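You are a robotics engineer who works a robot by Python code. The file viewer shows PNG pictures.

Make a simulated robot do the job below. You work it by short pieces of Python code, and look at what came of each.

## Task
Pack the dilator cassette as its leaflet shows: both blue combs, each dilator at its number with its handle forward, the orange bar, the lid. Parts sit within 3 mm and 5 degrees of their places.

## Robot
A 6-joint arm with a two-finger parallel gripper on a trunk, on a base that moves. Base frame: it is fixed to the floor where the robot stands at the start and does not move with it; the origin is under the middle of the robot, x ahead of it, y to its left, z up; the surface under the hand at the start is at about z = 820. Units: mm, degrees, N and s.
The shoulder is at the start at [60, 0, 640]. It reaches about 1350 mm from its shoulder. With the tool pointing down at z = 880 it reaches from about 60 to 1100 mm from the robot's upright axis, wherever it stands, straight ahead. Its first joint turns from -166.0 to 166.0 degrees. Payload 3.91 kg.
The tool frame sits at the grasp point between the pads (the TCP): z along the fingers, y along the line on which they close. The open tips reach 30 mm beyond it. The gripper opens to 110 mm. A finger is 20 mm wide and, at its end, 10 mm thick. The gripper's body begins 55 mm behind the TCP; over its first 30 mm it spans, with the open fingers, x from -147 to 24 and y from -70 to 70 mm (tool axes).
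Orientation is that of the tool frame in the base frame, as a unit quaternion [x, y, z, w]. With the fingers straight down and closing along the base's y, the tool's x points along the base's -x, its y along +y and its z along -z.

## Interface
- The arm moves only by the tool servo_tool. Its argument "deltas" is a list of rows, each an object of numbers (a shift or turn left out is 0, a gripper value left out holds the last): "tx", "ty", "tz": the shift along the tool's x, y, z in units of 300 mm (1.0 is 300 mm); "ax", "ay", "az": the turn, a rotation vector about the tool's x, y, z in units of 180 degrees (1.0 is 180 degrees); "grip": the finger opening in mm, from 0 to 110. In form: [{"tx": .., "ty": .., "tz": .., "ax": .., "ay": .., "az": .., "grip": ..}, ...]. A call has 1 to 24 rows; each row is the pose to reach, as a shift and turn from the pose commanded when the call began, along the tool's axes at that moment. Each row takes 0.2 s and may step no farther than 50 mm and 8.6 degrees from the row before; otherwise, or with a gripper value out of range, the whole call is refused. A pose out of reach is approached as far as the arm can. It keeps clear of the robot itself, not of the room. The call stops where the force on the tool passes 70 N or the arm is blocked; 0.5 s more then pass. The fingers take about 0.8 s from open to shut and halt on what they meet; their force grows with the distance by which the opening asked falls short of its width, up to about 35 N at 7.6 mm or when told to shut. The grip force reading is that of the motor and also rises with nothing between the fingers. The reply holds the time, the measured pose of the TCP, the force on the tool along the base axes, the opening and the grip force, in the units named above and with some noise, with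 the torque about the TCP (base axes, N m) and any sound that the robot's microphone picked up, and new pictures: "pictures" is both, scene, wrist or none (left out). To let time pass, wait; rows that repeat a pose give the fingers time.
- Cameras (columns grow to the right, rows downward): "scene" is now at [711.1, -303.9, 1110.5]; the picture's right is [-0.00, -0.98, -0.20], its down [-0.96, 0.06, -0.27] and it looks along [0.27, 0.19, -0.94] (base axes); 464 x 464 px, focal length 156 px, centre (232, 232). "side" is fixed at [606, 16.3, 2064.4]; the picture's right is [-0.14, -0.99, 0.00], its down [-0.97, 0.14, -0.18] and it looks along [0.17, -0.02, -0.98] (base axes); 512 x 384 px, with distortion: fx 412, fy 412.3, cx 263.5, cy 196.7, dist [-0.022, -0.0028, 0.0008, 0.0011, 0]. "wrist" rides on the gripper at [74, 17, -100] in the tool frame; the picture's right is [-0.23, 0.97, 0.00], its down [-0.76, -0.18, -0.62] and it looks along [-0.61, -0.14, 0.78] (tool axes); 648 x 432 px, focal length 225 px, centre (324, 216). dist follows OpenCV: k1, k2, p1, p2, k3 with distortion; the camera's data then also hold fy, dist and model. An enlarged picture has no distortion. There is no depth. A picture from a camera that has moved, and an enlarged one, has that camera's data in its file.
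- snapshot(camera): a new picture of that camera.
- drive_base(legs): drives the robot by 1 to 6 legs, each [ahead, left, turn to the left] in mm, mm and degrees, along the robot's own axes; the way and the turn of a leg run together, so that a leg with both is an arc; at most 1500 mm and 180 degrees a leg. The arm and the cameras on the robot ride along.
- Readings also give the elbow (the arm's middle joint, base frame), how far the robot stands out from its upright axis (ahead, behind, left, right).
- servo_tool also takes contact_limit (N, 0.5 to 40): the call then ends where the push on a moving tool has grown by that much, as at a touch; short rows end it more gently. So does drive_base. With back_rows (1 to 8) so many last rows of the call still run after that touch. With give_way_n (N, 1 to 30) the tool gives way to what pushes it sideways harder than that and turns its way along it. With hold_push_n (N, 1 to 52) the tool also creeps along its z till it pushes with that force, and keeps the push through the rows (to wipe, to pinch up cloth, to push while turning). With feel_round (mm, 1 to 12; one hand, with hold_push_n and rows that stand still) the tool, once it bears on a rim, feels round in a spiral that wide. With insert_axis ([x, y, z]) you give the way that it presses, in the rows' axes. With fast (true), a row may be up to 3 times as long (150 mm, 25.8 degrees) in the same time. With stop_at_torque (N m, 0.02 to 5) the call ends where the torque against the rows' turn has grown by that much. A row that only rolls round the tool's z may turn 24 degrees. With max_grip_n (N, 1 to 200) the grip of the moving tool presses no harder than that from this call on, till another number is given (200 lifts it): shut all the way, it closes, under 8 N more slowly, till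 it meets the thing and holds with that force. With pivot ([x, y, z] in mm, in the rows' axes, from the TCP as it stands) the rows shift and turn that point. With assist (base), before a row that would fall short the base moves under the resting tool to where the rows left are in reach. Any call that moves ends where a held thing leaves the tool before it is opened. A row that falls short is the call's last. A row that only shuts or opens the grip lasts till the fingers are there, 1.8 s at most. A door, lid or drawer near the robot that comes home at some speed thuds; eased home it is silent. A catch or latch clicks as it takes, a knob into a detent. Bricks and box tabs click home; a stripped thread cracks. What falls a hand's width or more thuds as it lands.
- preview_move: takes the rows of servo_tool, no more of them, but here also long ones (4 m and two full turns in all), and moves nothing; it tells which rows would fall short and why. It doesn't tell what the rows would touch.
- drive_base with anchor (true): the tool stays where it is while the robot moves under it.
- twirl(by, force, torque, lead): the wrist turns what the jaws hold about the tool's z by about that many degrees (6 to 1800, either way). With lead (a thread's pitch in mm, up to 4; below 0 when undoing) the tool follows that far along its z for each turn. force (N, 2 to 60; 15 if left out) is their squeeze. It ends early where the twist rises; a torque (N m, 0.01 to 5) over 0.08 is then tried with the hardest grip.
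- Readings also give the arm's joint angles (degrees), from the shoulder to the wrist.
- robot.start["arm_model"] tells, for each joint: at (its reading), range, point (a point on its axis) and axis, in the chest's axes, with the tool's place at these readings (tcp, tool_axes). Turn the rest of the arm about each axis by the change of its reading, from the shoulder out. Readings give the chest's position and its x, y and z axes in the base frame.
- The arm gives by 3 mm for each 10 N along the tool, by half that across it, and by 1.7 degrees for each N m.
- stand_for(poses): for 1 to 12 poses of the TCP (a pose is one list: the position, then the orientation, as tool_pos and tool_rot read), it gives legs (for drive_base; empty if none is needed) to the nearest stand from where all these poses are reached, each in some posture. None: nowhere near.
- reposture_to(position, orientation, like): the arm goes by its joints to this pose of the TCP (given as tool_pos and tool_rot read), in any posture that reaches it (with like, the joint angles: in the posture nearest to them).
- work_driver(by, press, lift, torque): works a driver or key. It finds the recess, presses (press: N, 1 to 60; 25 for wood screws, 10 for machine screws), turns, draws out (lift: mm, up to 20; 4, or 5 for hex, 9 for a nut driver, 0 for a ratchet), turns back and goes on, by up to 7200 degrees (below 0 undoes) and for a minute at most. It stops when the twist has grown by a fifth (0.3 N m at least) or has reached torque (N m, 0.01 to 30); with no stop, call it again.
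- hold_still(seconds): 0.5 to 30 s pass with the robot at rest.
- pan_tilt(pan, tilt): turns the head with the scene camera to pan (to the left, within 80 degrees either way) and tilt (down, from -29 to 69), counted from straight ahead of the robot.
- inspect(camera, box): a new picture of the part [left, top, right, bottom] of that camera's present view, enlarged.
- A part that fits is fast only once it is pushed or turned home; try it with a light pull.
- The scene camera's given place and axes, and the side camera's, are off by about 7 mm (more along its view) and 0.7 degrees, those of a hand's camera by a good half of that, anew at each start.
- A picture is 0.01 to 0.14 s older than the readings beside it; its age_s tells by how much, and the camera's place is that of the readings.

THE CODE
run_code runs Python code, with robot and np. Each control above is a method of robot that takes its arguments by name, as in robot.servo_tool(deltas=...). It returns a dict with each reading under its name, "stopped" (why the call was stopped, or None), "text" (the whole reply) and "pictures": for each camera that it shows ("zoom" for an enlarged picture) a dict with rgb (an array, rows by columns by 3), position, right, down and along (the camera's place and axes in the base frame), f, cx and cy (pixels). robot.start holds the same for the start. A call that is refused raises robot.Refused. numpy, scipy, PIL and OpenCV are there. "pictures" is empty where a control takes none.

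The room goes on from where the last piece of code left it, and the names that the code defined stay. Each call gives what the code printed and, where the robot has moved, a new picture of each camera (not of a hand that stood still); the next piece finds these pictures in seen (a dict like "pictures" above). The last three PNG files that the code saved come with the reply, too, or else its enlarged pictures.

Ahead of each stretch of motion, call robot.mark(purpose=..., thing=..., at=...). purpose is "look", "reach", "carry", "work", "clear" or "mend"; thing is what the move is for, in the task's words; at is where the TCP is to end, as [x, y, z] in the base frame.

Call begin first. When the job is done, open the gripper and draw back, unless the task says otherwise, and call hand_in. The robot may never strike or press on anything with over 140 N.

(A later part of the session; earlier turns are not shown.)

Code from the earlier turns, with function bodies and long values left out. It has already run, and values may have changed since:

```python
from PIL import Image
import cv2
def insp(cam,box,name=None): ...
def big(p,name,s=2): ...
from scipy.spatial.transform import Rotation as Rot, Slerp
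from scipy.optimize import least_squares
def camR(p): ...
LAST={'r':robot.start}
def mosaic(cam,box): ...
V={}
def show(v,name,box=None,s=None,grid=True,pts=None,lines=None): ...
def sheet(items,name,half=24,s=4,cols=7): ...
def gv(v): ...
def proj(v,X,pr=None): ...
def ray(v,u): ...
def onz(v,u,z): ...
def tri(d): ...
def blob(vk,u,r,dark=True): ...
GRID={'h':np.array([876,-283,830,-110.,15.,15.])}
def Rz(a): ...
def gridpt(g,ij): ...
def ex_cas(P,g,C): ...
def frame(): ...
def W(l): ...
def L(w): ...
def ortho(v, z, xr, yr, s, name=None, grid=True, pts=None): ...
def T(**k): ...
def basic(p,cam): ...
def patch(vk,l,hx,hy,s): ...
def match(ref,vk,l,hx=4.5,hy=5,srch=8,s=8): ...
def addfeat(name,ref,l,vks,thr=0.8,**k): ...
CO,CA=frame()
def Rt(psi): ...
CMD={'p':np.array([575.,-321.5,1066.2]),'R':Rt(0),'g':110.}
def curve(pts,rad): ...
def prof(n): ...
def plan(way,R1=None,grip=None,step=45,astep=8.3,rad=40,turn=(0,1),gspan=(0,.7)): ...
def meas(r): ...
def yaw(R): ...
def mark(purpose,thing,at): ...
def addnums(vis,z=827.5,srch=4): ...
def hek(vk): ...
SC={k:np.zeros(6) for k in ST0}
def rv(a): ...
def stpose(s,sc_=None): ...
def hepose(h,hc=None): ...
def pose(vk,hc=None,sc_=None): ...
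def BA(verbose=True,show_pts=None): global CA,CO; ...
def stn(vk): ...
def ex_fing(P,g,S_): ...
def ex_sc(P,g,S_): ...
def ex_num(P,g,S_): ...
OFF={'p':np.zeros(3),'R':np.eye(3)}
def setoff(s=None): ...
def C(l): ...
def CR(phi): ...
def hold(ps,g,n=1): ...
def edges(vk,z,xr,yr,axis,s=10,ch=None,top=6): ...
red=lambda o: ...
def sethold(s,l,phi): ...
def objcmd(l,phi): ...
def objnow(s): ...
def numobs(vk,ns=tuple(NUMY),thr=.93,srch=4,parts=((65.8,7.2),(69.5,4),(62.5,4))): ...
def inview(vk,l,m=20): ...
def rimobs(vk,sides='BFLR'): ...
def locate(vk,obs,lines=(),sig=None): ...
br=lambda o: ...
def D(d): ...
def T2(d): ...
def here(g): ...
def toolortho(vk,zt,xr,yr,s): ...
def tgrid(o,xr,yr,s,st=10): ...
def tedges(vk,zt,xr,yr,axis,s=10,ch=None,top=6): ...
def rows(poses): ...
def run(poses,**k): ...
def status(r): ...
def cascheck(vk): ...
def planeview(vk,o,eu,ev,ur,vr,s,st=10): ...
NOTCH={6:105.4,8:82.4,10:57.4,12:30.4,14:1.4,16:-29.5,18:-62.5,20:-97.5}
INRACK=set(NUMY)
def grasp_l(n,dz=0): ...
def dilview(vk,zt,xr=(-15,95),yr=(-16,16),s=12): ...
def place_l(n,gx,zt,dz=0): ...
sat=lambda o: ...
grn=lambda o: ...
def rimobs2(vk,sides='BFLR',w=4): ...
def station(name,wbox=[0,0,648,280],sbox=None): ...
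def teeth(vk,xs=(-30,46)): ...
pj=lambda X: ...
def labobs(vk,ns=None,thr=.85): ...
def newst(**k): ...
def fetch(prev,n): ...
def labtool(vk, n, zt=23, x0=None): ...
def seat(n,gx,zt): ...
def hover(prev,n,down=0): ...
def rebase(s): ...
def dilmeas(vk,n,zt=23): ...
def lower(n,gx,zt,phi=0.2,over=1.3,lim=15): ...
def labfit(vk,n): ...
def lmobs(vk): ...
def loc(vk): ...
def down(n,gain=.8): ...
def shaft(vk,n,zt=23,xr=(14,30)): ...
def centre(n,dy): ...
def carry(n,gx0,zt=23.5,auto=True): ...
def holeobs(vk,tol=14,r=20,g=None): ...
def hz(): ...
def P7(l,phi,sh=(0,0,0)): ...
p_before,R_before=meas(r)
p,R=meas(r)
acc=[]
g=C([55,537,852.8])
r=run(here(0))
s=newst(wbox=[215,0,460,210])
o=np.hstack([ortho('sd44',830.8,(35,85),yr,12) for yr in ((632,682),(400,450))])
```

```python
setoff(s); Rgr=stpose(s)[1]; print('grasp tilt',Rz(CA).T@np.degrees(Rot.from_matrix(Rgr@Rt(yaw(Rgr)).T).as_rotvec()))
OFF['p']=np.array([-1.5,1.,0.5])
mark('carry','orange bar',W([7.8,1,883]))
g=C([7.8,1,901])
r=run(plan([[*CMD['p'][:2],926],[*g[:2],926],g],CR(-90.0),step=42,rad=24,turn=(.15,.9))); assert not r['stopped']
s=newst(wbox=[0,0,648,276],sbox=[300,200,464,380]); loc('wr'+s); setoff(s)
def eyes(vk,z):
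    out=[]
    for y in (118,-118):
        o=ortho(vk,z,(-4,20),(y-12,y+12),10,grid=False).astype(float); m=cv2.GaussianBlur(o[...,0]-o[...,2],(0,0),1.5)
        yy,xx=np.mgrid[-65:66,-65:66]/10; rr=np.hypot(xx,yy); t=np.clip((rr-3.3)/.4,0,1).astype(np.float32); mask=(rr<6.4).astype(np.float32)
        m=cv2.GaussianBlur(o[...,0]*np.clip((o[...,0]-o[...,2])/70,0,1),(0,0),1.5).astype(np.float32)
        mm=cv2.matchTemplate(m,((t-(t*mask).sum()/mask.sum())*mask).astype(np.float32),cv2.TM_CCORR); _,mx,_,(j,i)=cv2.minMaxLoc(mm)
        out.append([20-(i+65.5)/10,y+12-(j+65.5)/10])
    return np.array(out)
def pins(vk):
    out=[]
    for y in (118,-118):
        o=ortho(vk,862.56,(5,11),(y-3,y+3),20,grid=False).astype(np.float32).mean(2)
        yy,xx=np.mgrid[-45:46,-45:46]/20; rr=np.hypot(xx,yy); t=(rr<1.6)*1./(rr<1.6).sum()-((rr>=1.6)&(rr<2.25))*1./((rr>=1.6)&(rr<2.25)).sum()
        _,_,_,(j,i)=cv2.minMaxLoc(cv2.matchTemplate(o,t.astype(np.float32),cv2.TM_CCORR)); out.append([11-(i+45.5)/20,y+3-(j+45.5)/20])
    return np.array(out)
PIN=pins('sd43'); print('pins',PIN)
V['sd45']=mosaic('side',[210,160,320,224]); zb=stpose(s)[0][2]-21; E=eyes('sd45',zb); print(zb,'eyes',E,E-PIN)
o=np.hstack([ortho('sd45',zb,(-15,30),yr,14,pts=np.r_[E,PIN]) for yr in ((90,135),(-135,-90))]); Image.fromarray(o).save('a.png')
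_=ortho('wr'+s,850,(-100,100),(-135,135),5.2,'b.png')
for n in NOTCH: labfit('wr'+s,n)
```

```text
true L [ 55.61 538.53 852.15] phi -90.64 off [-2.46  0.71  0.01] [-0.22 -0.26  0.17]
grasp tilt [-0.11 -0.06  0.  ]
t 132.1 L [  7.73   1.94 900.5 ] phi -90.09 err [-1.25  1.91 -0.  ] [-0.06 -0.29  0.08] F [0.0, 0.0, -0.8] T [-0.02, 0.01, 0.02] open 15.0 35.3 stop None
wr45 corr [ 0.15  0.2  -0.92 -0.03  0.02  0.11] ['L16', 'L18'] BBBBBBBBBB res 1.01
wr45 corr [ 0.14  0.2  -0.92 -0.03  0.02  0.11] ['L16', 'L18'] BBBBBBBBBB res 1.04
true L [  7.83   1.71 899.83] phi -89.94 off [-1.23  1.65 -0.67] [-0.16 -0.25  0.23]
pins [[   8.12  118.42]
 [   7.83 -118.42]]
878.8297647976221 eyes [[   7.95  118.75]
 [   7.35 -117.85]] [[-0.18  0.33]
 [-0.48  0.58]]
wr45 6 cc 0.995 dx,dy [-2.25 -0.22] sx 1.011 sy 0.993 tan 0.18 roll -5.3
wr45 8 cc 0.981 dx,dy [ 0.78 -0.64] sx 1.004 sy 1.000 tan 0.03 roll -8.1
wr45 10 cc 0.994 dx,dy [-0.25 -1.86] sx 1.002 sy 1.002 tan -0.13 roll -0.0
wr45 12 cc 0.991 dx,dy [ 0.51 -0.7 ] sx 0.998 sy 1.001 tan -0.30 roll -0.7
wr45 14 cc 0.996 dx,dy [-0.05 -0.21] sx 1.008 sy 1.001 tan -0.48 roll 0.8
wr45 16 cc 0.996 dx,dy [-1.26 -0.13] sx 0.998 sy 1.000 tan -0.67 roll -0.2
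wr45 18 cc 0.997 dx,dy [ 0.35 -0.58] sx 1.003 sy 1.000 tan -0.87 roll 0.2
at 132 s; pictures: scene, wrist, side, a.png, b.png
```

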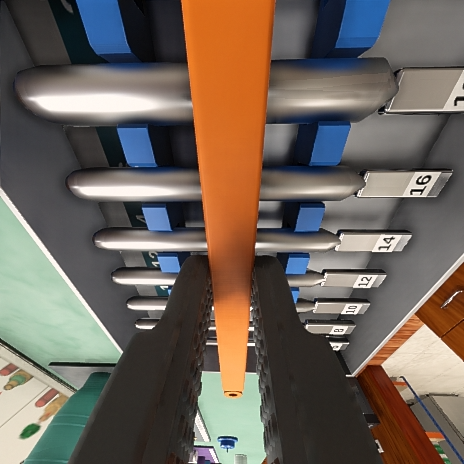

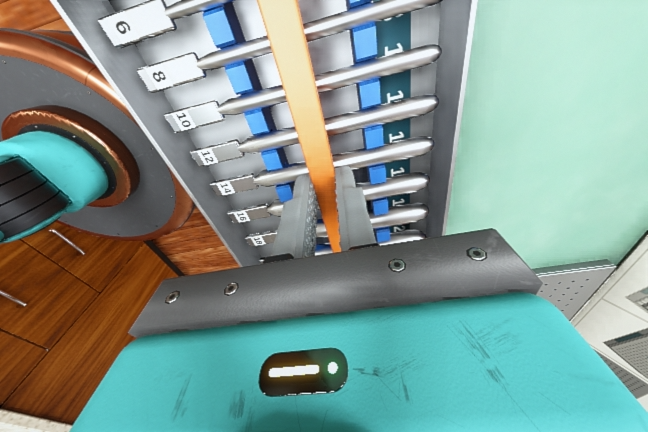

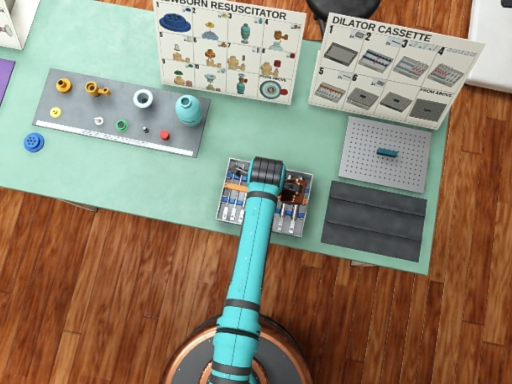

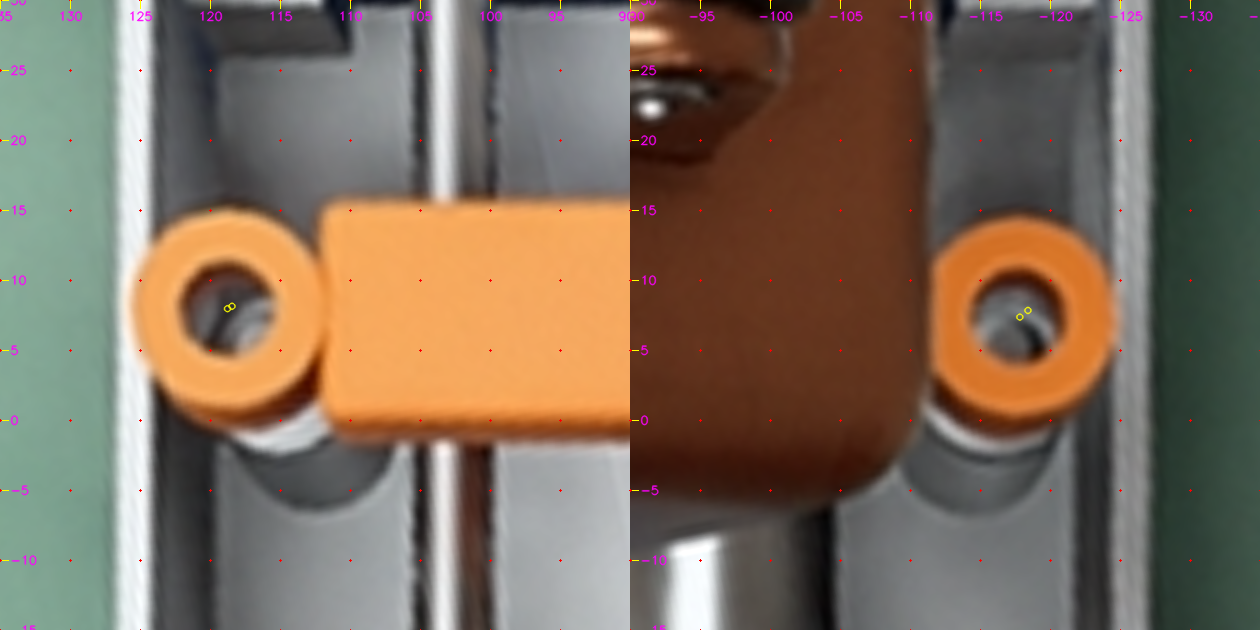

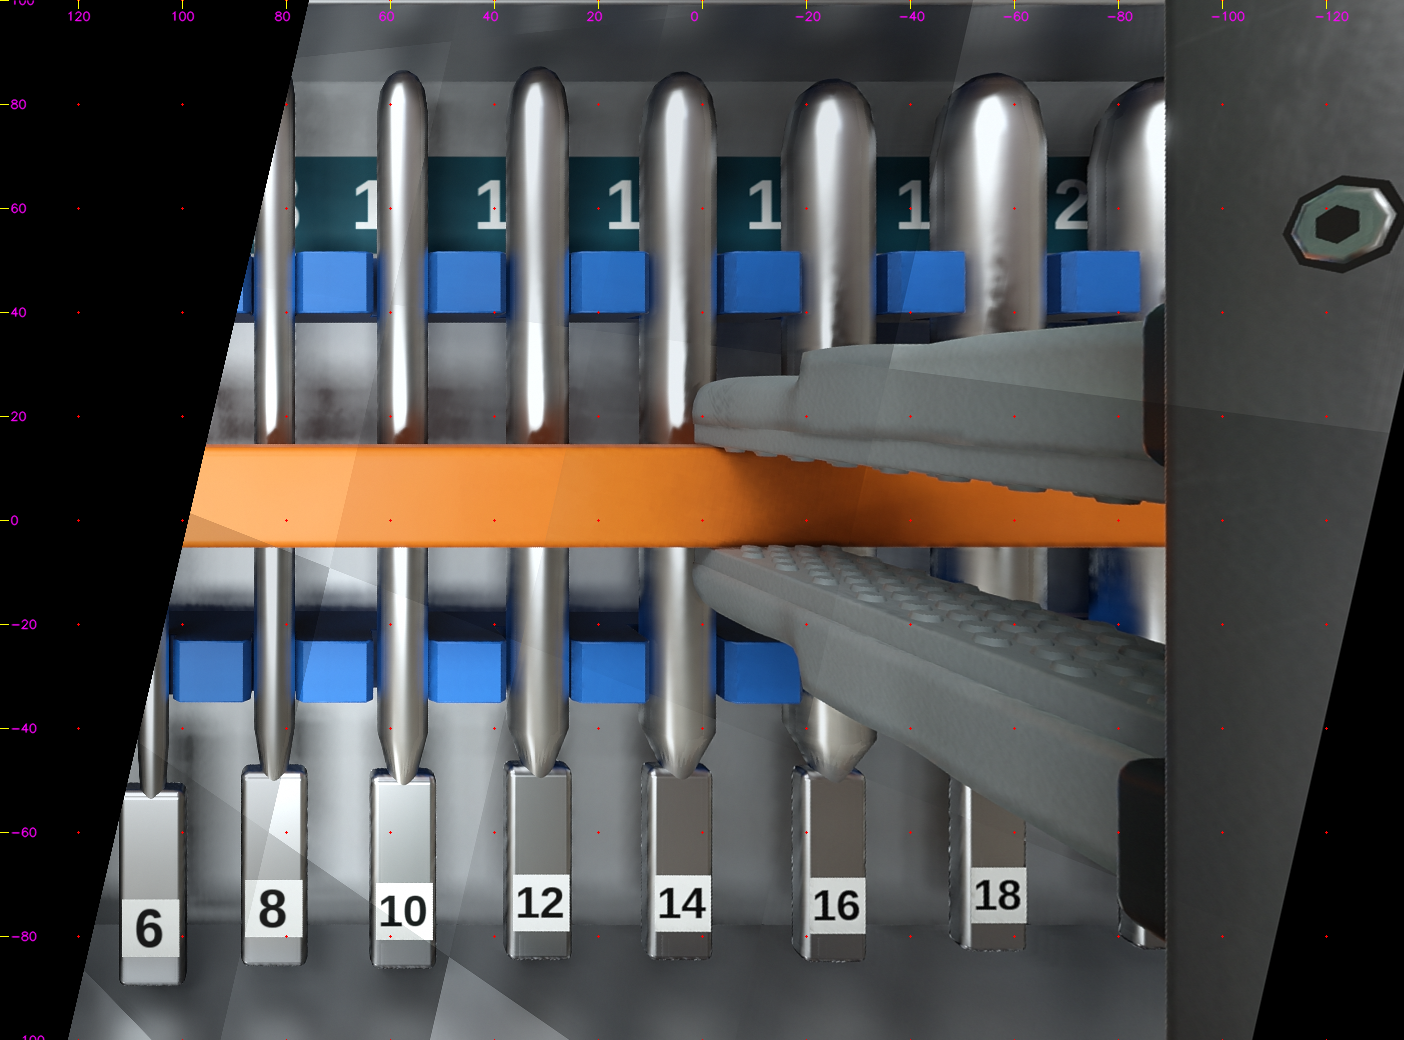

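```python
dxs={6:-2.1,8:.9,10:-.1,12:.6,14:0,16:-1.2,18:.4,20:0}
for n in NOTCH:
    z=851-n/2+2.7; out=[]
    if n<20:
        for xe in (-70.5,-81.6):
            p=[edges('wr45',z,(xe+dxs[n]-1,xe+dxs[n]+1),(NOTCH[n]+y-.6,NOTCH[n]+y+.6),'x',s=20,top=1) for y in np.arange(-4.2,4.3,1.2)]
            out.append(np.degrees(np.polyfit(np.arange(-4.2,4.3,1.2),[q[0][0] for q in p],1)[0])/.66)
    e=edges('sd43',z-1,(-89.3+dxs[n],-86.3+dxs[n]),(NOTCH[n]-3,NOTCH[n]+3),'x',top=2); t=edges('sd43',851-n/2,(86.2+dxs[n],89.7+dxs[n]),(NOTCH[n]-.8,NOTCH[n]+.8),'x',top=1)
    print(n,'roll',np.round(out,1),'end',e,'tip',t)
_=ortho('wr45',850.5,(-95,-45),(48,118),18,'a.png')
```

```text
6 roll [-0.1 -0. ] end [(-89.24, -18.0), (-91.13, 10.7)] tip [(84.88, 13.5)]
8 roll [ 0.1 -0. ] end [(-86.18, -17.8), (-87.14, 11.3)] tip [(88.96, -10.2)]
10 roll [0.  0.1] end [(-87.4, -19.8), (-88.4, 11.6)] tip [(87.75, -15.0)]
12 roll [-0.1  0.1] end [(-86.49, -16.4), (-87.42, 15.1)] tip [(88.93, -7.9)]
14 roll [0.3 0.2] end [(-87.22, -17.7), (-88.19, 12.2)] tip [(88.09, -14.3)]
16 roll [-0.  -0.1] end [(-88.48, -17.8), (-89.41, 7.4)] tip [(87.1, -12.2)]
18 roll [-0.1 -0. ] end [(-87.08, -19.1), (-87.92, 11.2)] tip [(88.57, -11.2)]
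20 roll [] end [(-87.42, -19.7), (-88.36, 10.1)] tip [(88.3, -13.2)]
at 132 s; pictures: a.png
```

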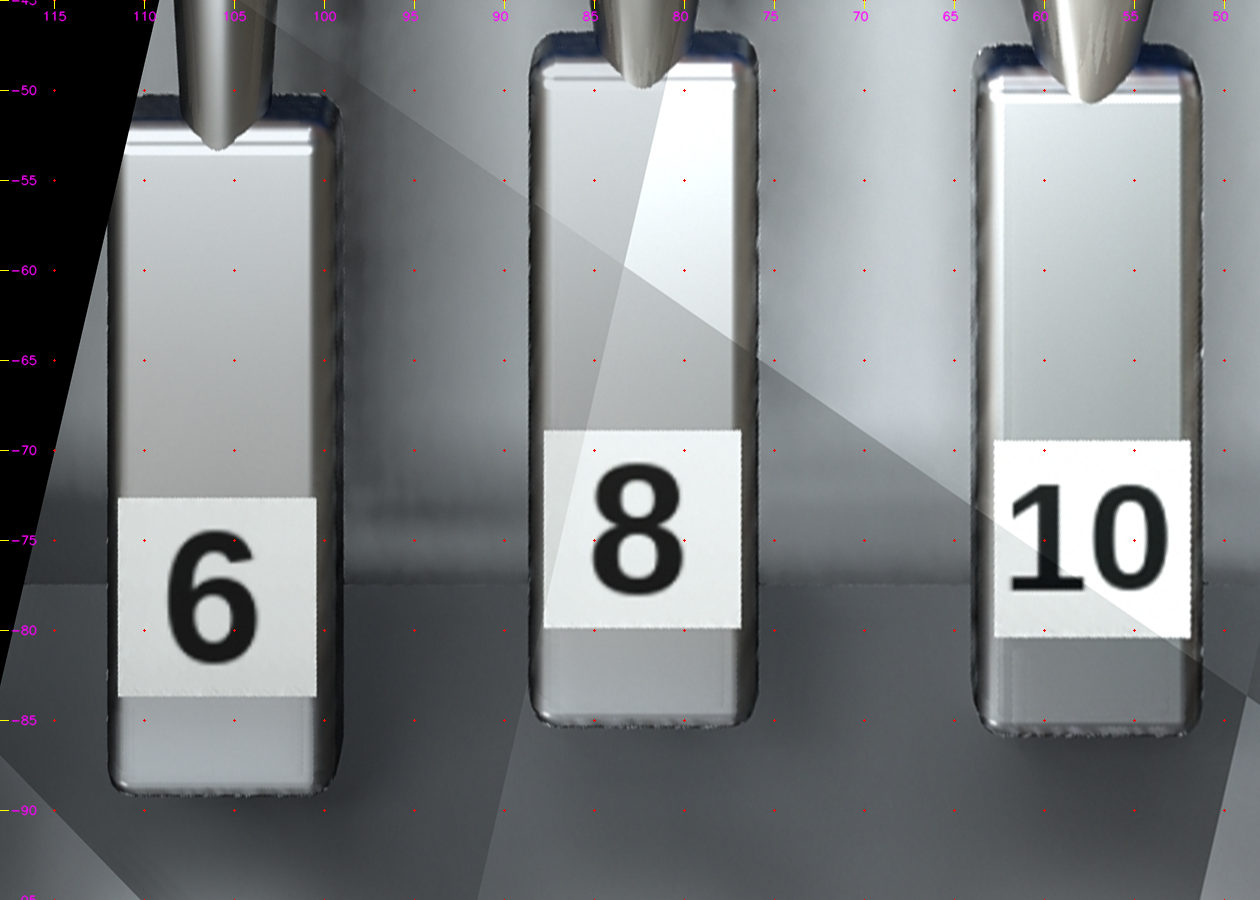

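```python
p0=CMD['p'].copy()
r=run(plan([p0+D([.3,-.4,-3]),p0+D([.3,-.4,-18.5])],step=3.5,rad=2),contact_limit=10)
s=newst(wbox=[0,0,648,276]); loc('wr'+s); tp,tR=stpose(s); print(L(tp),yaw(tR)-CA)
V['sd46']=mosaic('side',[210,160,320,224]); zb=tp[2]-21
o=np.hstack([ortho('sd46',zb,(-15,30),yr,14,pts=PIN) for yr in ((90,135),(-135,-90))]); Image.fromarray(o).save('a.png')
Image.fromarray(robot.inspect(camera='scene',box=[205,365,260,420])['pictures']['zoom']['rgb']).save('b.png')
```

```text
t 134.0 L [  8.5    3.06 883.6 ] phi -89.99 err [-0.3   3.18  1.6 ] [ 0.1  -0.31  0.17] F [0.0, -3.7, 2.0] T [0.14, -0.07, -0.06] open 15.0 34.5 stop None
wr46 corr [-0.13 -0.32  1.59  0.02  0.01  0.01] ['L16', 'L18'] BBBBBBBB res 1.25
wr46 corr [-0.12 -0.32  1.58  0.02  0.01  0.01] ['L16', 'L18'] BBBBBBBB res 1.2
[  8.31   1.84 884.05] -89.95941491778586
at 134 s; pictures: scene, wrist, side, a.png, b.png
```

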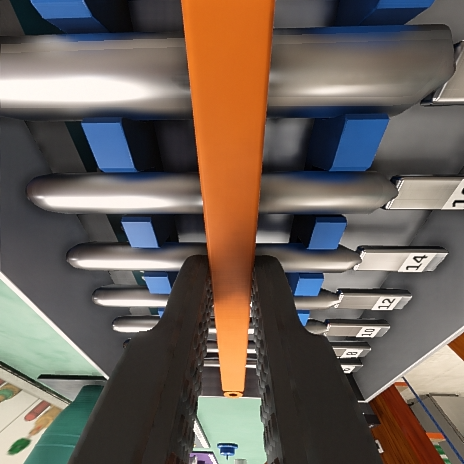

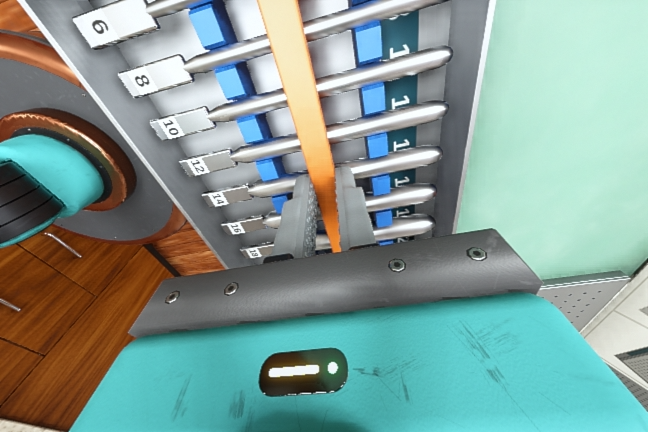

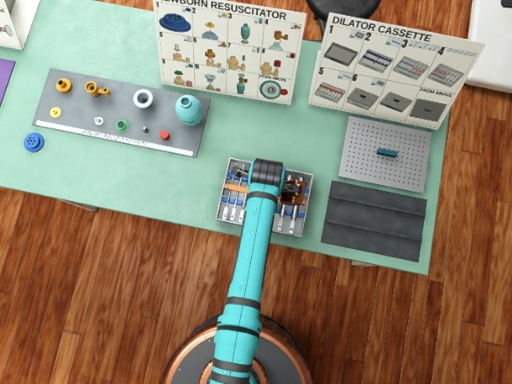

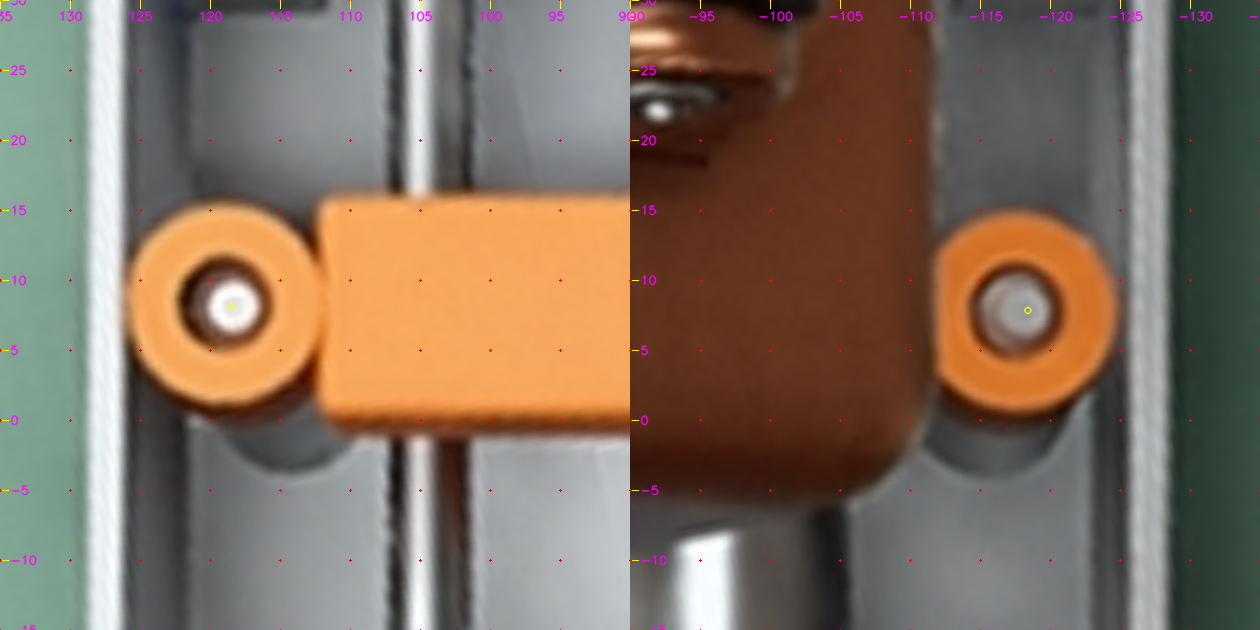

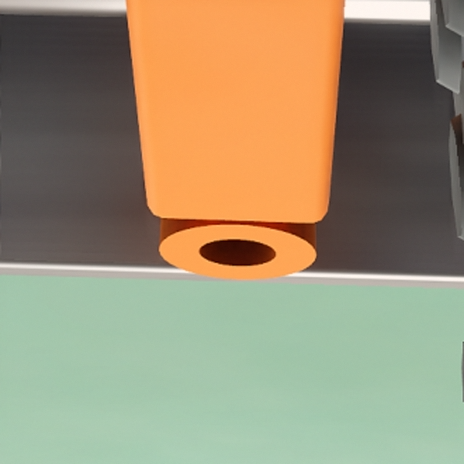

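```python
mark('work','orange bar',W([8,1.5,882]))
r=run(plan([CMD['p']+D([0,-.5,-6])],step=3),contact_limit=22)
s=newst(wbox=[0,0,648,276]); loc('wr'+s); tp,tR=stpose(s); print(L(tp),yaw(tR)-CA)
V['sd46']=mosaic('side',[210,160,320,224]); zb=tp[2]-21
o=np.hstack([ortho('sd46',zb,(-15,30),yr,14,pts=PIN) for yr in ((90,135),(-135,-90))]); Image.fromarray(o).save('a.png')
Image.fromarray(robot.inspect(camera='scene',box=[205,365,260,420])['pictures']['zoom']['rgb']).save('b.png')
```

```text
t 135.0 L [  8.14   3.78 883.1 ] phi -90.09 err [-0.23  4.46  7.1 ] [-0.28 -0.16  0.08] F [-1.4, -3.5, 13.3] T [0.24, -0.06, -0.07] open 15.0 35.1 stop None
wr47 corr [-0.19 -0.18  3.5  -0.03  0.04  0.11] ['L16', 'L18'] BBBBBBBB res 0.96
wr47 corr [-0.19 -0.18  3.5  -0.04  0.04  0.1 ] ['L16', 'L18'] BBBBBBBB res 0.89
[  8.02   2.05 882.71] -89.91034785511755
at 135 s; pictures: scene, wrist, side, a.png, b.png
```

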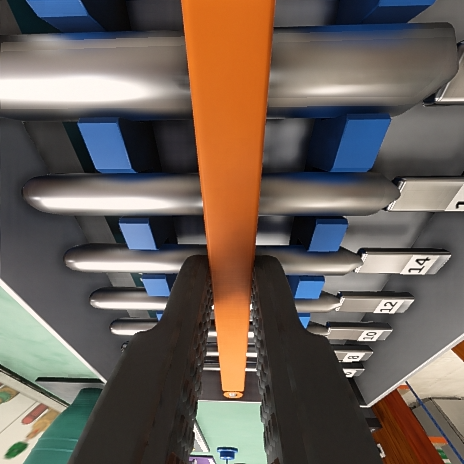

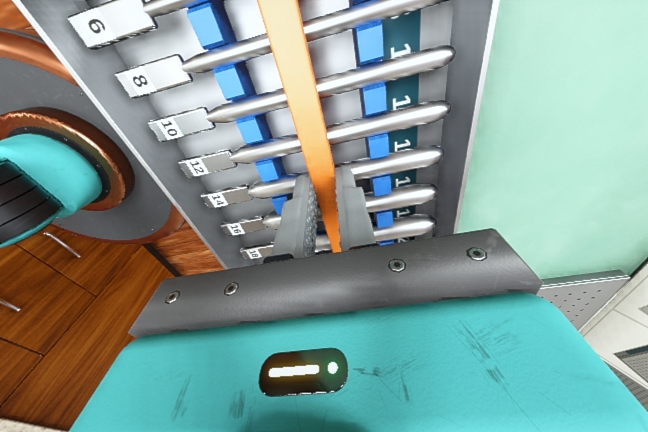

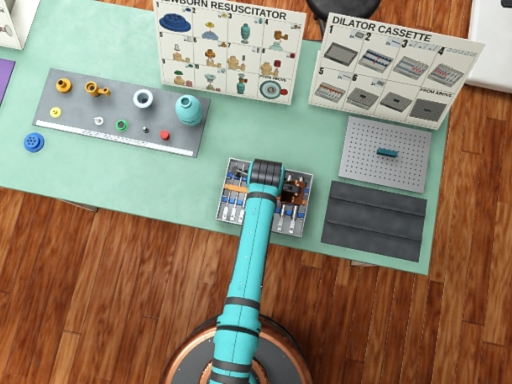

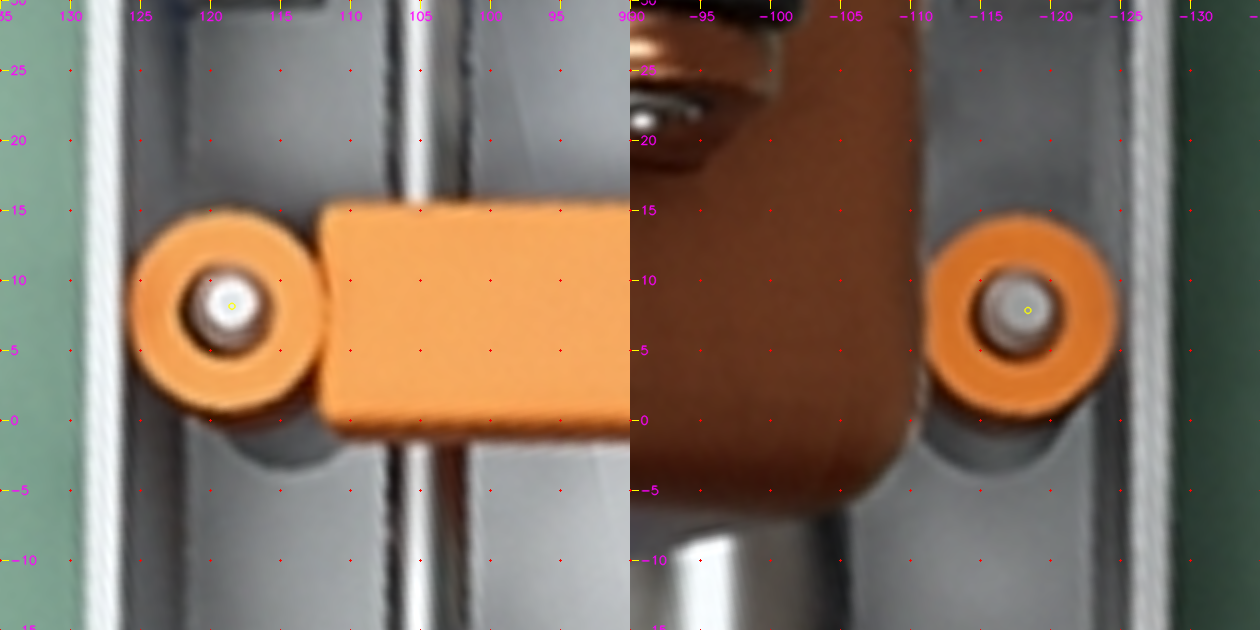

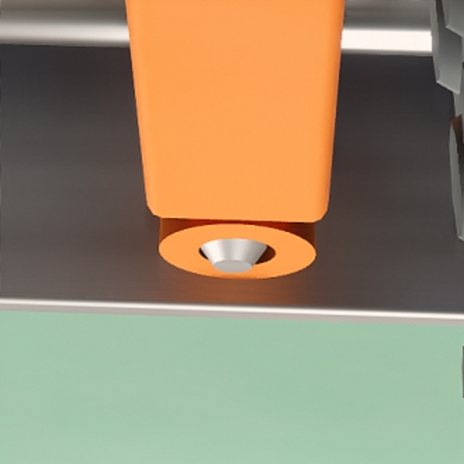

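```python
LC=L(gridpt(GRID['h'],[7.5,5])); print('lid centre',LC,'phi',GRID['h'][3]-CA)
for vk in ('sd0','sc0'):
    print(vk,'B',edges(vk,832.7,(309,319),(-350,-330),'x',top=3),'F',edges(vk,832.7,(109,119),(-350,-330),'x',top=3),'L',edges(vk,832.7,(200,230),(-212,-202),'y',top=3),'R',edges(vk,832.7,(200,230),(-477,-467),'y',top=3))
o=np.vstack([ortho(v,856.5,(190,238),(-385,-295),8) for v in ('sd0','sc0')]); Image.fromarray(o).save('a.png')
Image.fromarray(np.vstack([planeview(vk,W([114.3,-207.3,833]),D([0,-1,0]),np.array([0,0,-1.]),(-5,35),(-3,16),20,5) for vk in ('wr39','wr18','sc0')])).save('b.png')
mark('clear','orange bar',W([8,2,925]))
r=run(here(30))
OFF['p']=(meas(r)[0]-CMD['p']); OFF['p'][1]-=1.5; OFF['R']=rv([-.08,-.23,.15])
mark('reach','lid',W([LC[0],LC[1],868]))
g=C([LC[0],LC[1],905])
r=run(plan([[*CMD['p'][:2],g[2]+25],g+[0,0,25],g],CR(-90),step=42,rad=24)); assert not r['stopped']
s=newst(wbox=[110,0,540,210]); o=holeobs('wr'+s,tol=30,r=40); locate('wr'+s,o); o=holeobs('wr'+s,r=28); locate('wr'+s,o); setoff(s)
V['sd48']=mosaic('side',[210,150,320,240]); _=ortho('sd48',850,(-100,100),(-135,135),5,'c.png'); cascheck('sd48')
for n in NOTCH: labfit('sd48',n)
```

```text
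lid centre [ 213.59 -340.12  832.96] phi -90.04710603131986
sd0 B [(312.94, 6.4)] F [(115.04, 1.5), (113.99, -9.8), (110.76, 1.5)] L [(-207.43, 14.0), (-208.42, -7.1)] R [(-472.06, -6.4), (-475.94, 1.1)]
sc0 B [(316.16, 4.9), (312.62, 11.6), (311.87, -2.1)] F [(114.11, -16.4), (112.94, 11.6), (112.44, -9.4)] L [(-207.84, 23.7), (-208.42, -4.1)] R [(-471.83, -5.5), (-472.31, 1.3), (-473.76, 1.0)]
t 136.7 L [  7.67   3.61 883.6 ] phi -90.09 err [-0.73  4.46  7.6 ] [-0.12 -0.19  0.08] F [-0.3, 0.3, -0.3] T [-0.02, 0.0, 0.01] open 29.8 0.0 stop None
    ['mean force: [0.3, 0.08, -0.42]']
t 139.8 L [ 212.94 -338.53  898.6 ] phi -90.09 err [-0.81  4.67  1.2 ] [ 0.01 -0.16  0.06] F [1.1, -0.3, 0.4] T [0.0, 0.01, 0.0] open 29.8 0.0 stop None
wr48 corr [-1.4   1.1  -2.3  -0.03 -0.02  0.07] ['h', 'h', 'h', 'h', 'h', 'h', 'h', 'h', 'h', 'h', 'h', 'h', 'h', 'h', 'h', 'h', 'h', 'h', 'h', 'h', 'h', 'h', 'h', 'h', 'h', 'h', 'h', 'h', 'h', 'h', 'h', 'h', 'h', 'h', 'h', 'h', 'h', 'h', 'h', 'h', 'h', 'h', 'h', 'h', 'h', 'h', 'h', 'h', 'h', 'h', 'h', 'h', 'h', 'h', 'h', 'h', 'h', 'h', 'h', 'h', 'h', 'h', 'h', 'h', 'h', 'h']  res 9.43
wr48 corr [-1.4   1.1  -2.3  -0.04 -0.02  0.07] ['h', 'h', 'h', 'h', 'h', 'h', 'h', 'h', 'h', 'h', 'h', 'h', 'h', 'h', 'h', 'h', 'h', 'h', 'h', 'h', 'h', 'h', 'h', 'h', 'h', 'h', 'h', 'h', 'h', 'h', 'h', 'h', 'h', 'h', 'h', 'h', 'h', 'h', 'h', 'h', 'h', 'h', 'h', 'h', 'h', 'h', 'h', 'h', 'h', 'h', 'h', 'h', 'h', 'h', 'h', 'h', 'h', 'h', 'h', 'h', 'h', 'h', 'h', 'h', 'h', 'h']  res 9.43
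true L [ 211.58 -338.76  899.5 ] phi -89.98 off [-2.17  4.92  2.1 ] [-0.07 -0.21  0.17]
nums []
rim [('B', -100, -0.14), ('B', -80, -0.07), ('B', -60, -0.07), ('B', -40, -0.0), ('B', -20, 0.01), ('B', 0, 0.01), ('B', 20, 0.06), ('B', 40, 0.06), ('B', 60, 0.07), ('B', 80, 0.11), ('B', 100, 0.11), ('F', -80, -0.12), ('F', -40, -0.01), ('F', -20, -0.04), ('F', 0, 0.0), ('F', 20, 0.04), ('F', 40, 0.05), ('F', 60, 0.08), ('F', 80, 0.13), ('F', 100, 0.19), ('L', -80, 0.43), ('L', -60, 0.42), ('L', -40, 0.34), ('L', -20, 0.3), ('L', 0, 0.22), ('L', 20, 0.24), ('L', 40, 0.13), ('L', 60, 0.13), ('L', 80, 0.09), ('R', -80, 0.22), ('R', -60, 0.22), ('R', -40, 0.23), ('R', -20, 0.17), ('R', 0, 0.16), ('R', 20, 0.07), ('R', 40, 0.08), ('R', 60, -0.0), ('R', 80, 0.02)]
sd48 6 cc 0.985 dx,dy [-1.8  -0.07] sx 1.002 sy 0.976 tan 0.11 roll -13.8
sd48 8 cc 0.973 dx,dy [ 1.18 -0.45] sx 0.998 sy 0.997 tan 0.09 roll -0.3
sd48 10 cc 0.979 dx,dy [ 0.1 -1.6] sx 1.008 sy 0.999 tan 0.07 roll -7.1
sd48 12 cc 0.972 dx,dy [ 0.8  -0.39] sx 1.001 sy 1.006 tan 0.05 roll 6.2
sd48 14 cc 0.969 dx,dy [0.2  0.16] sx 1.005 sy 1.003 tan 0.02 roll -5.8
sd48 16 cc 0.982 dx,dy [-1.06  0.29] sx 1.002 sy 1.003 tan -0.00 roll -28.0
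sd48 18 cc 0.978 dx,dy [ 0.51 -0.12] sx 1.005 sy 0.994 tan -0.03 roll 21.3
sd48 20 cc 0.976 dx,dy [-0.01 -0.57] sx 1.002 sy 0.990 tan -0.06 roll 12.1
at 140 s; pictures: scene, wrist, side, a.png, b.png, c.png
```

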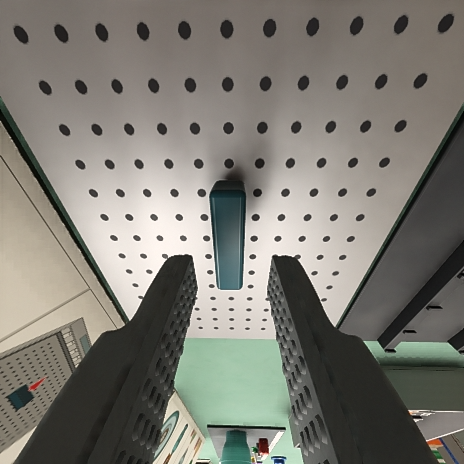

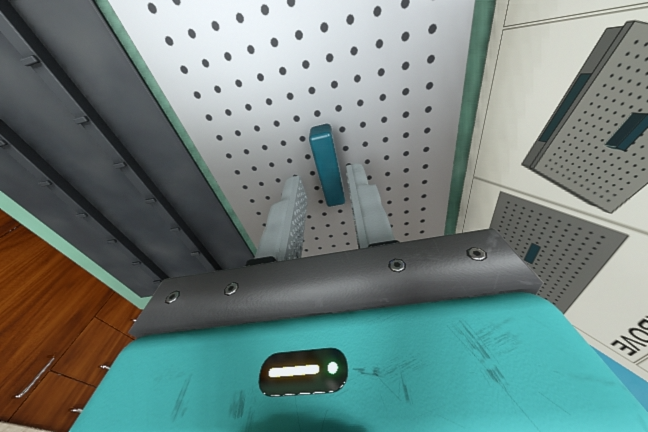

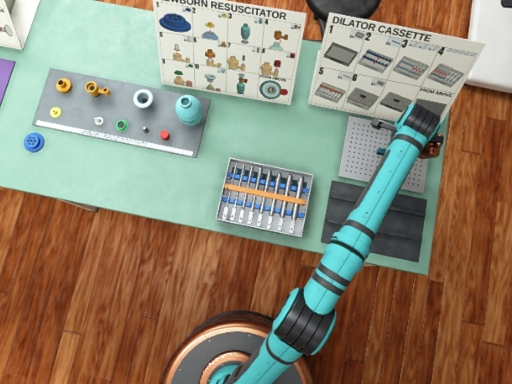

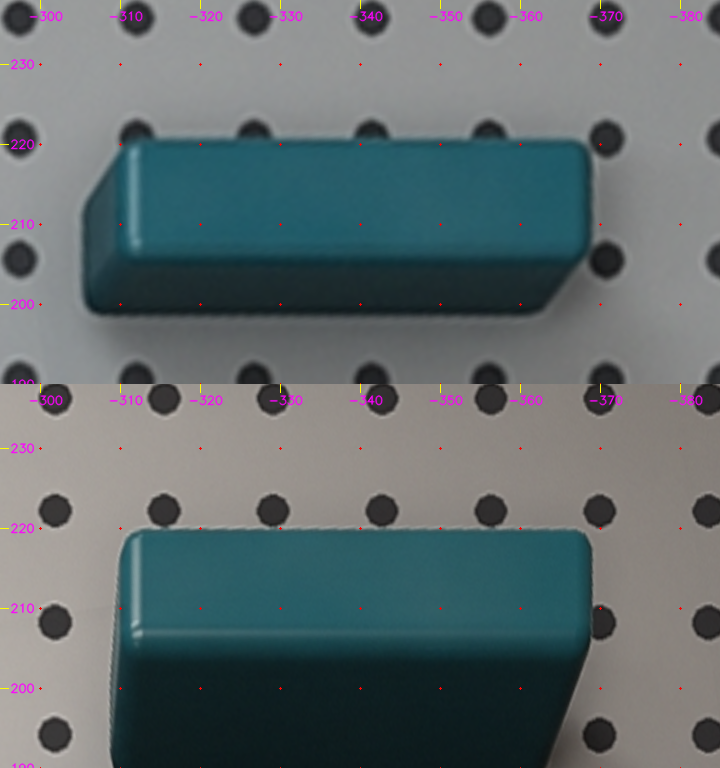

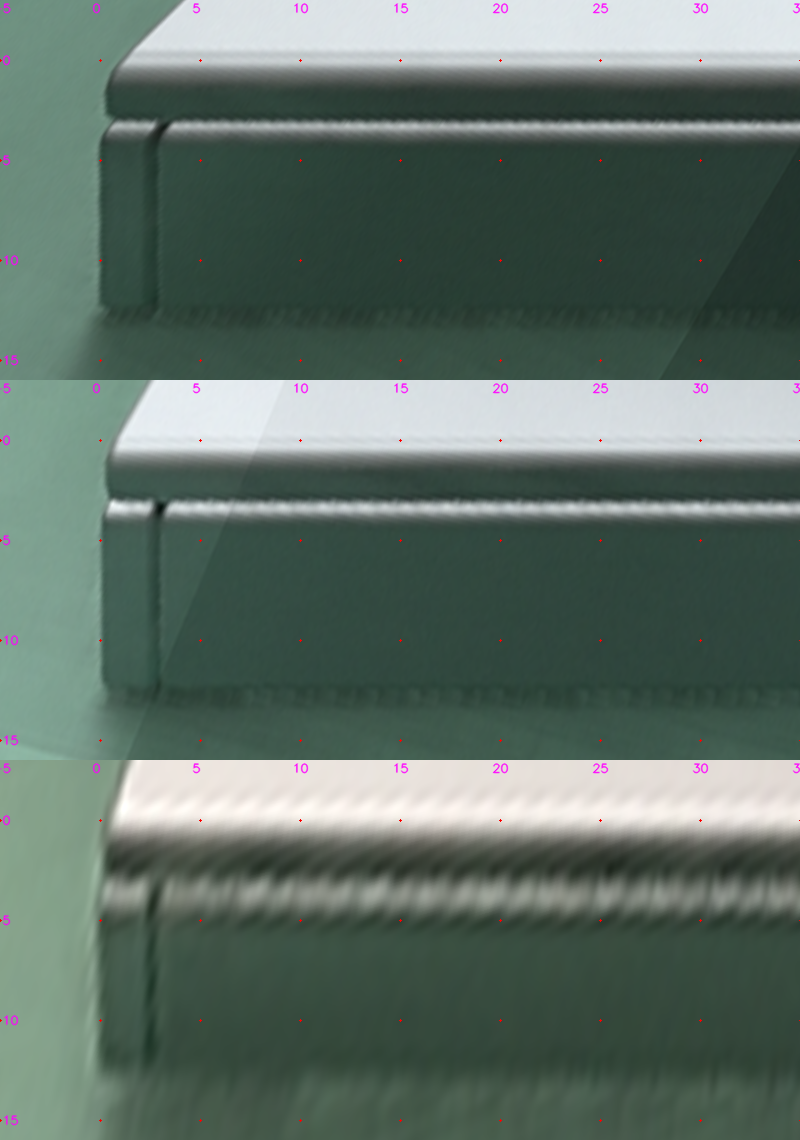

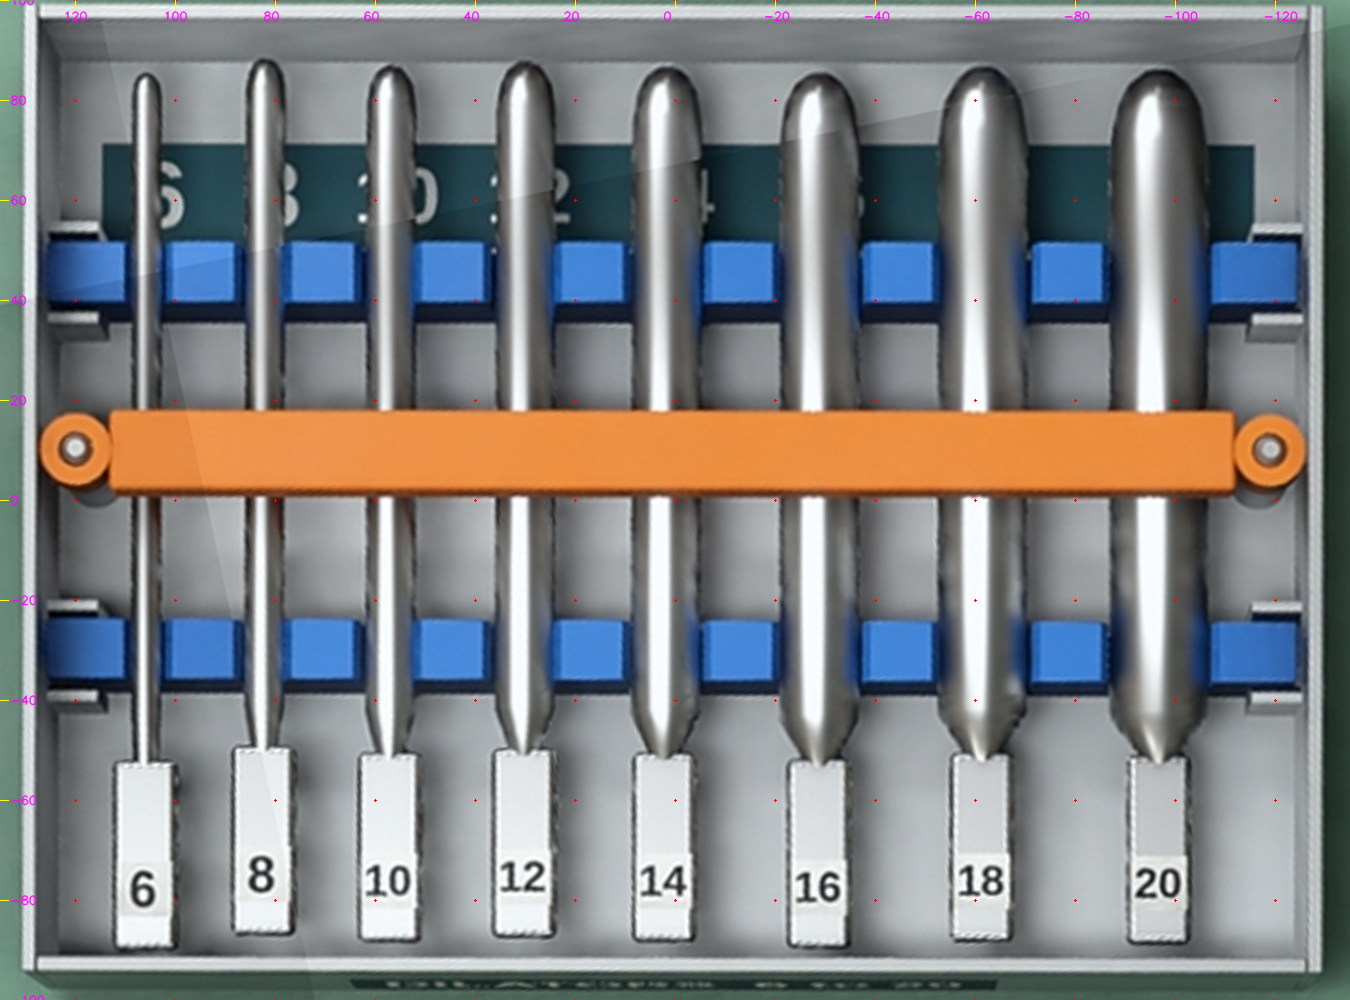

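```python
def lochole(s,g=None):
    vk='wr'+s
    import io,contextlib
    with contextlib.redirect_stdout(io.StringIO()):
        o=holeobs(vk,tol=35,r=48,g=g); locate(vk,o); o=holeobs(vk,r=32,g=g); locate(vk,o)
        o=[q for q in o if np.linalg.norm(proj(vk,q[0])-q[1])<1.5]; locate(vk,o)
    print(vk,len(o),'holes',np.std([proj(vk,q[0])-q[1] for q in o]).round(2),SC[s]); return o
r=run(plan([C([LC[0],LC[1],867.5])],CR(-89.9),step=18)); assert not r['stopped'] and abs(r['wrist_force'][2])<3
r=run(here(0))
s=newst(wbox=[110,0,540,210]); o=lochole(s); setoff(s); sethold(s,[LC[0],LC[1],832.96],-90.047)
_=show(V['wr'+s],'a.png',pts=[proj('wr'+s,q[0]) for q in o])
```

```text
t 140.7 L [ 214.81 -342.01  865.7 ] phi -90.09 err [-1.65  2.74  0.3 ] [ 0.02 -0.15 -0.02] F [-0.5, -0.1, -0.2] T [0.01, 0.02, -0.01] open 29.8 0.0 stop None
t 141.3 L [ 215.1  -342.22  865.9 ] phi -90.09 err [-1.45  2.44  0.5 ] [ 0.02 -0.15 -0.02] F [0.4, 1.3, -0.7] T [-0.08, 0.02, 0.01] open 15.5 34.8 stop None
    ['mean force: [-0.24, 0.71, 0.12]']
wr49 52 holes 0.23 [-0.78  0.21 -0.29 -0.06 -0.02  0.02]
true L [ 213.55 -341.24  866.41] phi -89.98 off [-2.59  3.89  1.  ] [-0.08 -0.2   0.09]
held [ 1.12  0.05 33.45] [-0.01  0.01  0.07]
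at 141 s; pictures: scene, wrist, side, a.png
```

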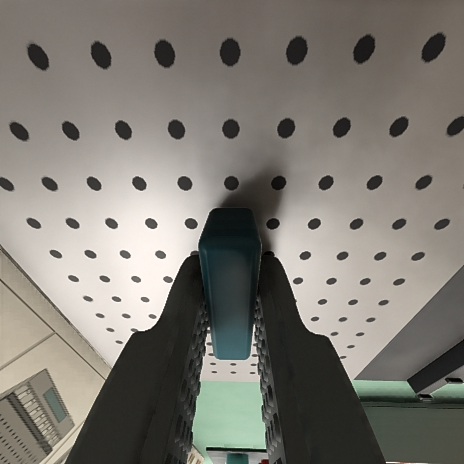

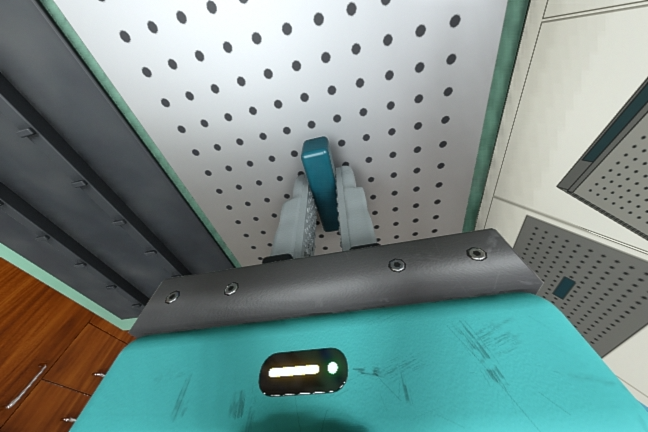

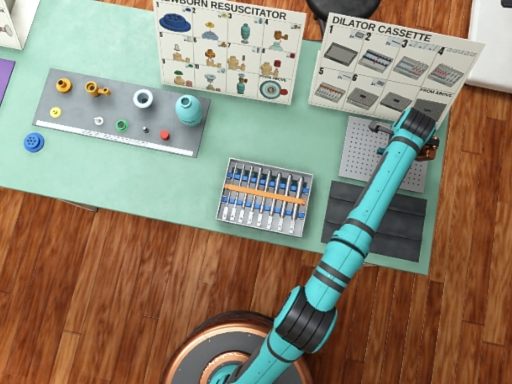

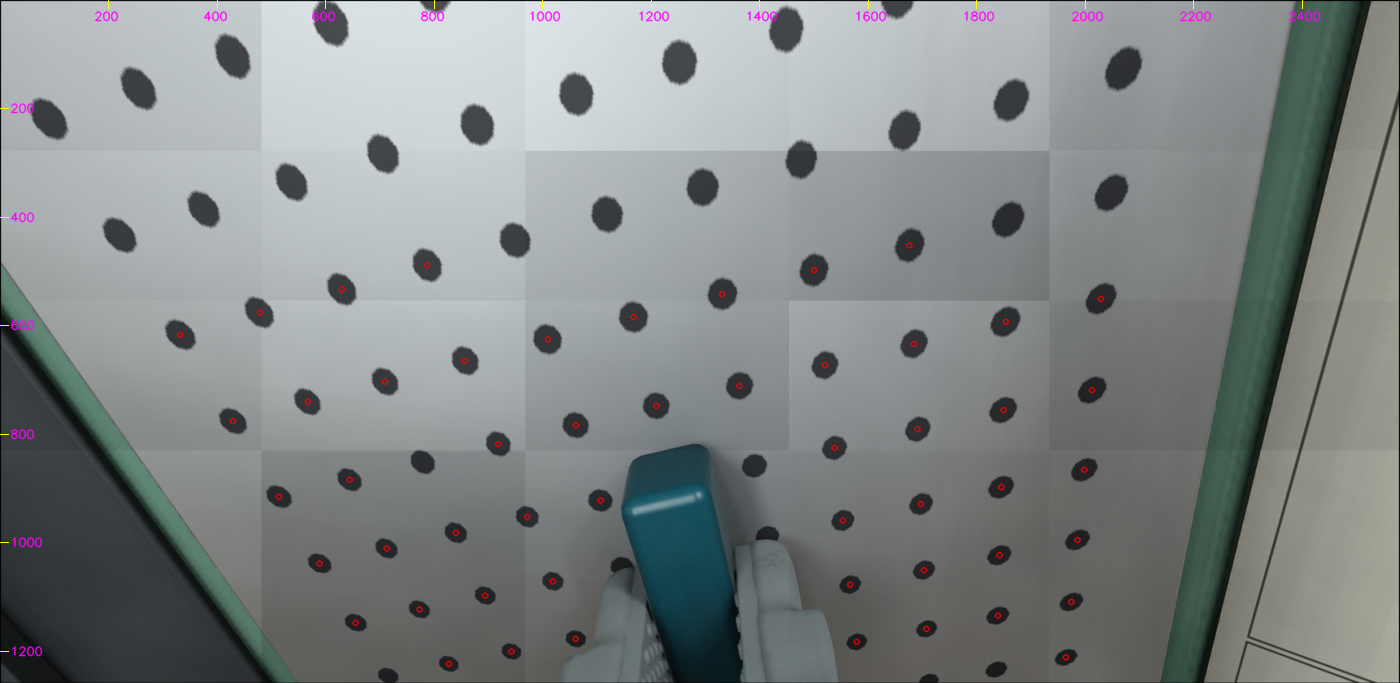

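```python
CT=np.array([0.02,0.2]); CPHI=-90.09
p1,R1=objcmd([*CT,882],CPHI)
mark('carry','lid',W([0,-1,899.5]))
r=run(plan([CMD['p']+D([-4,0,72]),p1+[0,0,23],p1],R1,step=34,rad=24)); assert not r['stopped']
def lidpose(vk,c0):
    x=np.array([*c0,CPHI]); ij=np.array([(i,j) for i in range(16) for j in range(11)],float)
    def pts(x,ij):
        q=(ij-[7.5,5])*GRID['h'][4:6]; return W(np.c_[q,np.zeros(len(q))]@Rz(x[3]).T+x[:3])
    for rr,tol in ((16,9),(10,2),(10,.7)):
        U=proj(vk,pts(x,ij)); B=[blob(vk,u,rr) for u in U]; k=[i for i,b in enumerate(B) if b is not None and np.linalg.norm(b-U[i])<tol]; Bk=np.array([B[i] for i in k])
        q=least_squares(lambda x:(proj(vk,pts(x,ij[k]))-Bk).ravel(),x,loss='soft_l1',f_scale=.3); x=q.x
    print('lid',x,len(k),q.fun.std().round(2)); return x
V['sd50']=mosaic('side',[210,150,320,240]); x=lidpose('sd50',[0,0,882])
_=ortho('sd50',x[2],(-110,110),(-140,140),4.5,'a.png')
```

```text
t 145.0 L [  0.09  -2.26 915.5 ] phi -90.09 err [-2.92  2.58  1.06] [ 0.02 -0.15  0.03] F [-0.3, -0.7, -4.4] T [-0.01, -0.03, -0.03] open 15.6 34.8 stop None
lid [ -0.69  -0.59 881.5  -90.07] 58 0.07
at 145 s; pictures: scene, wrist, side, a.png
```

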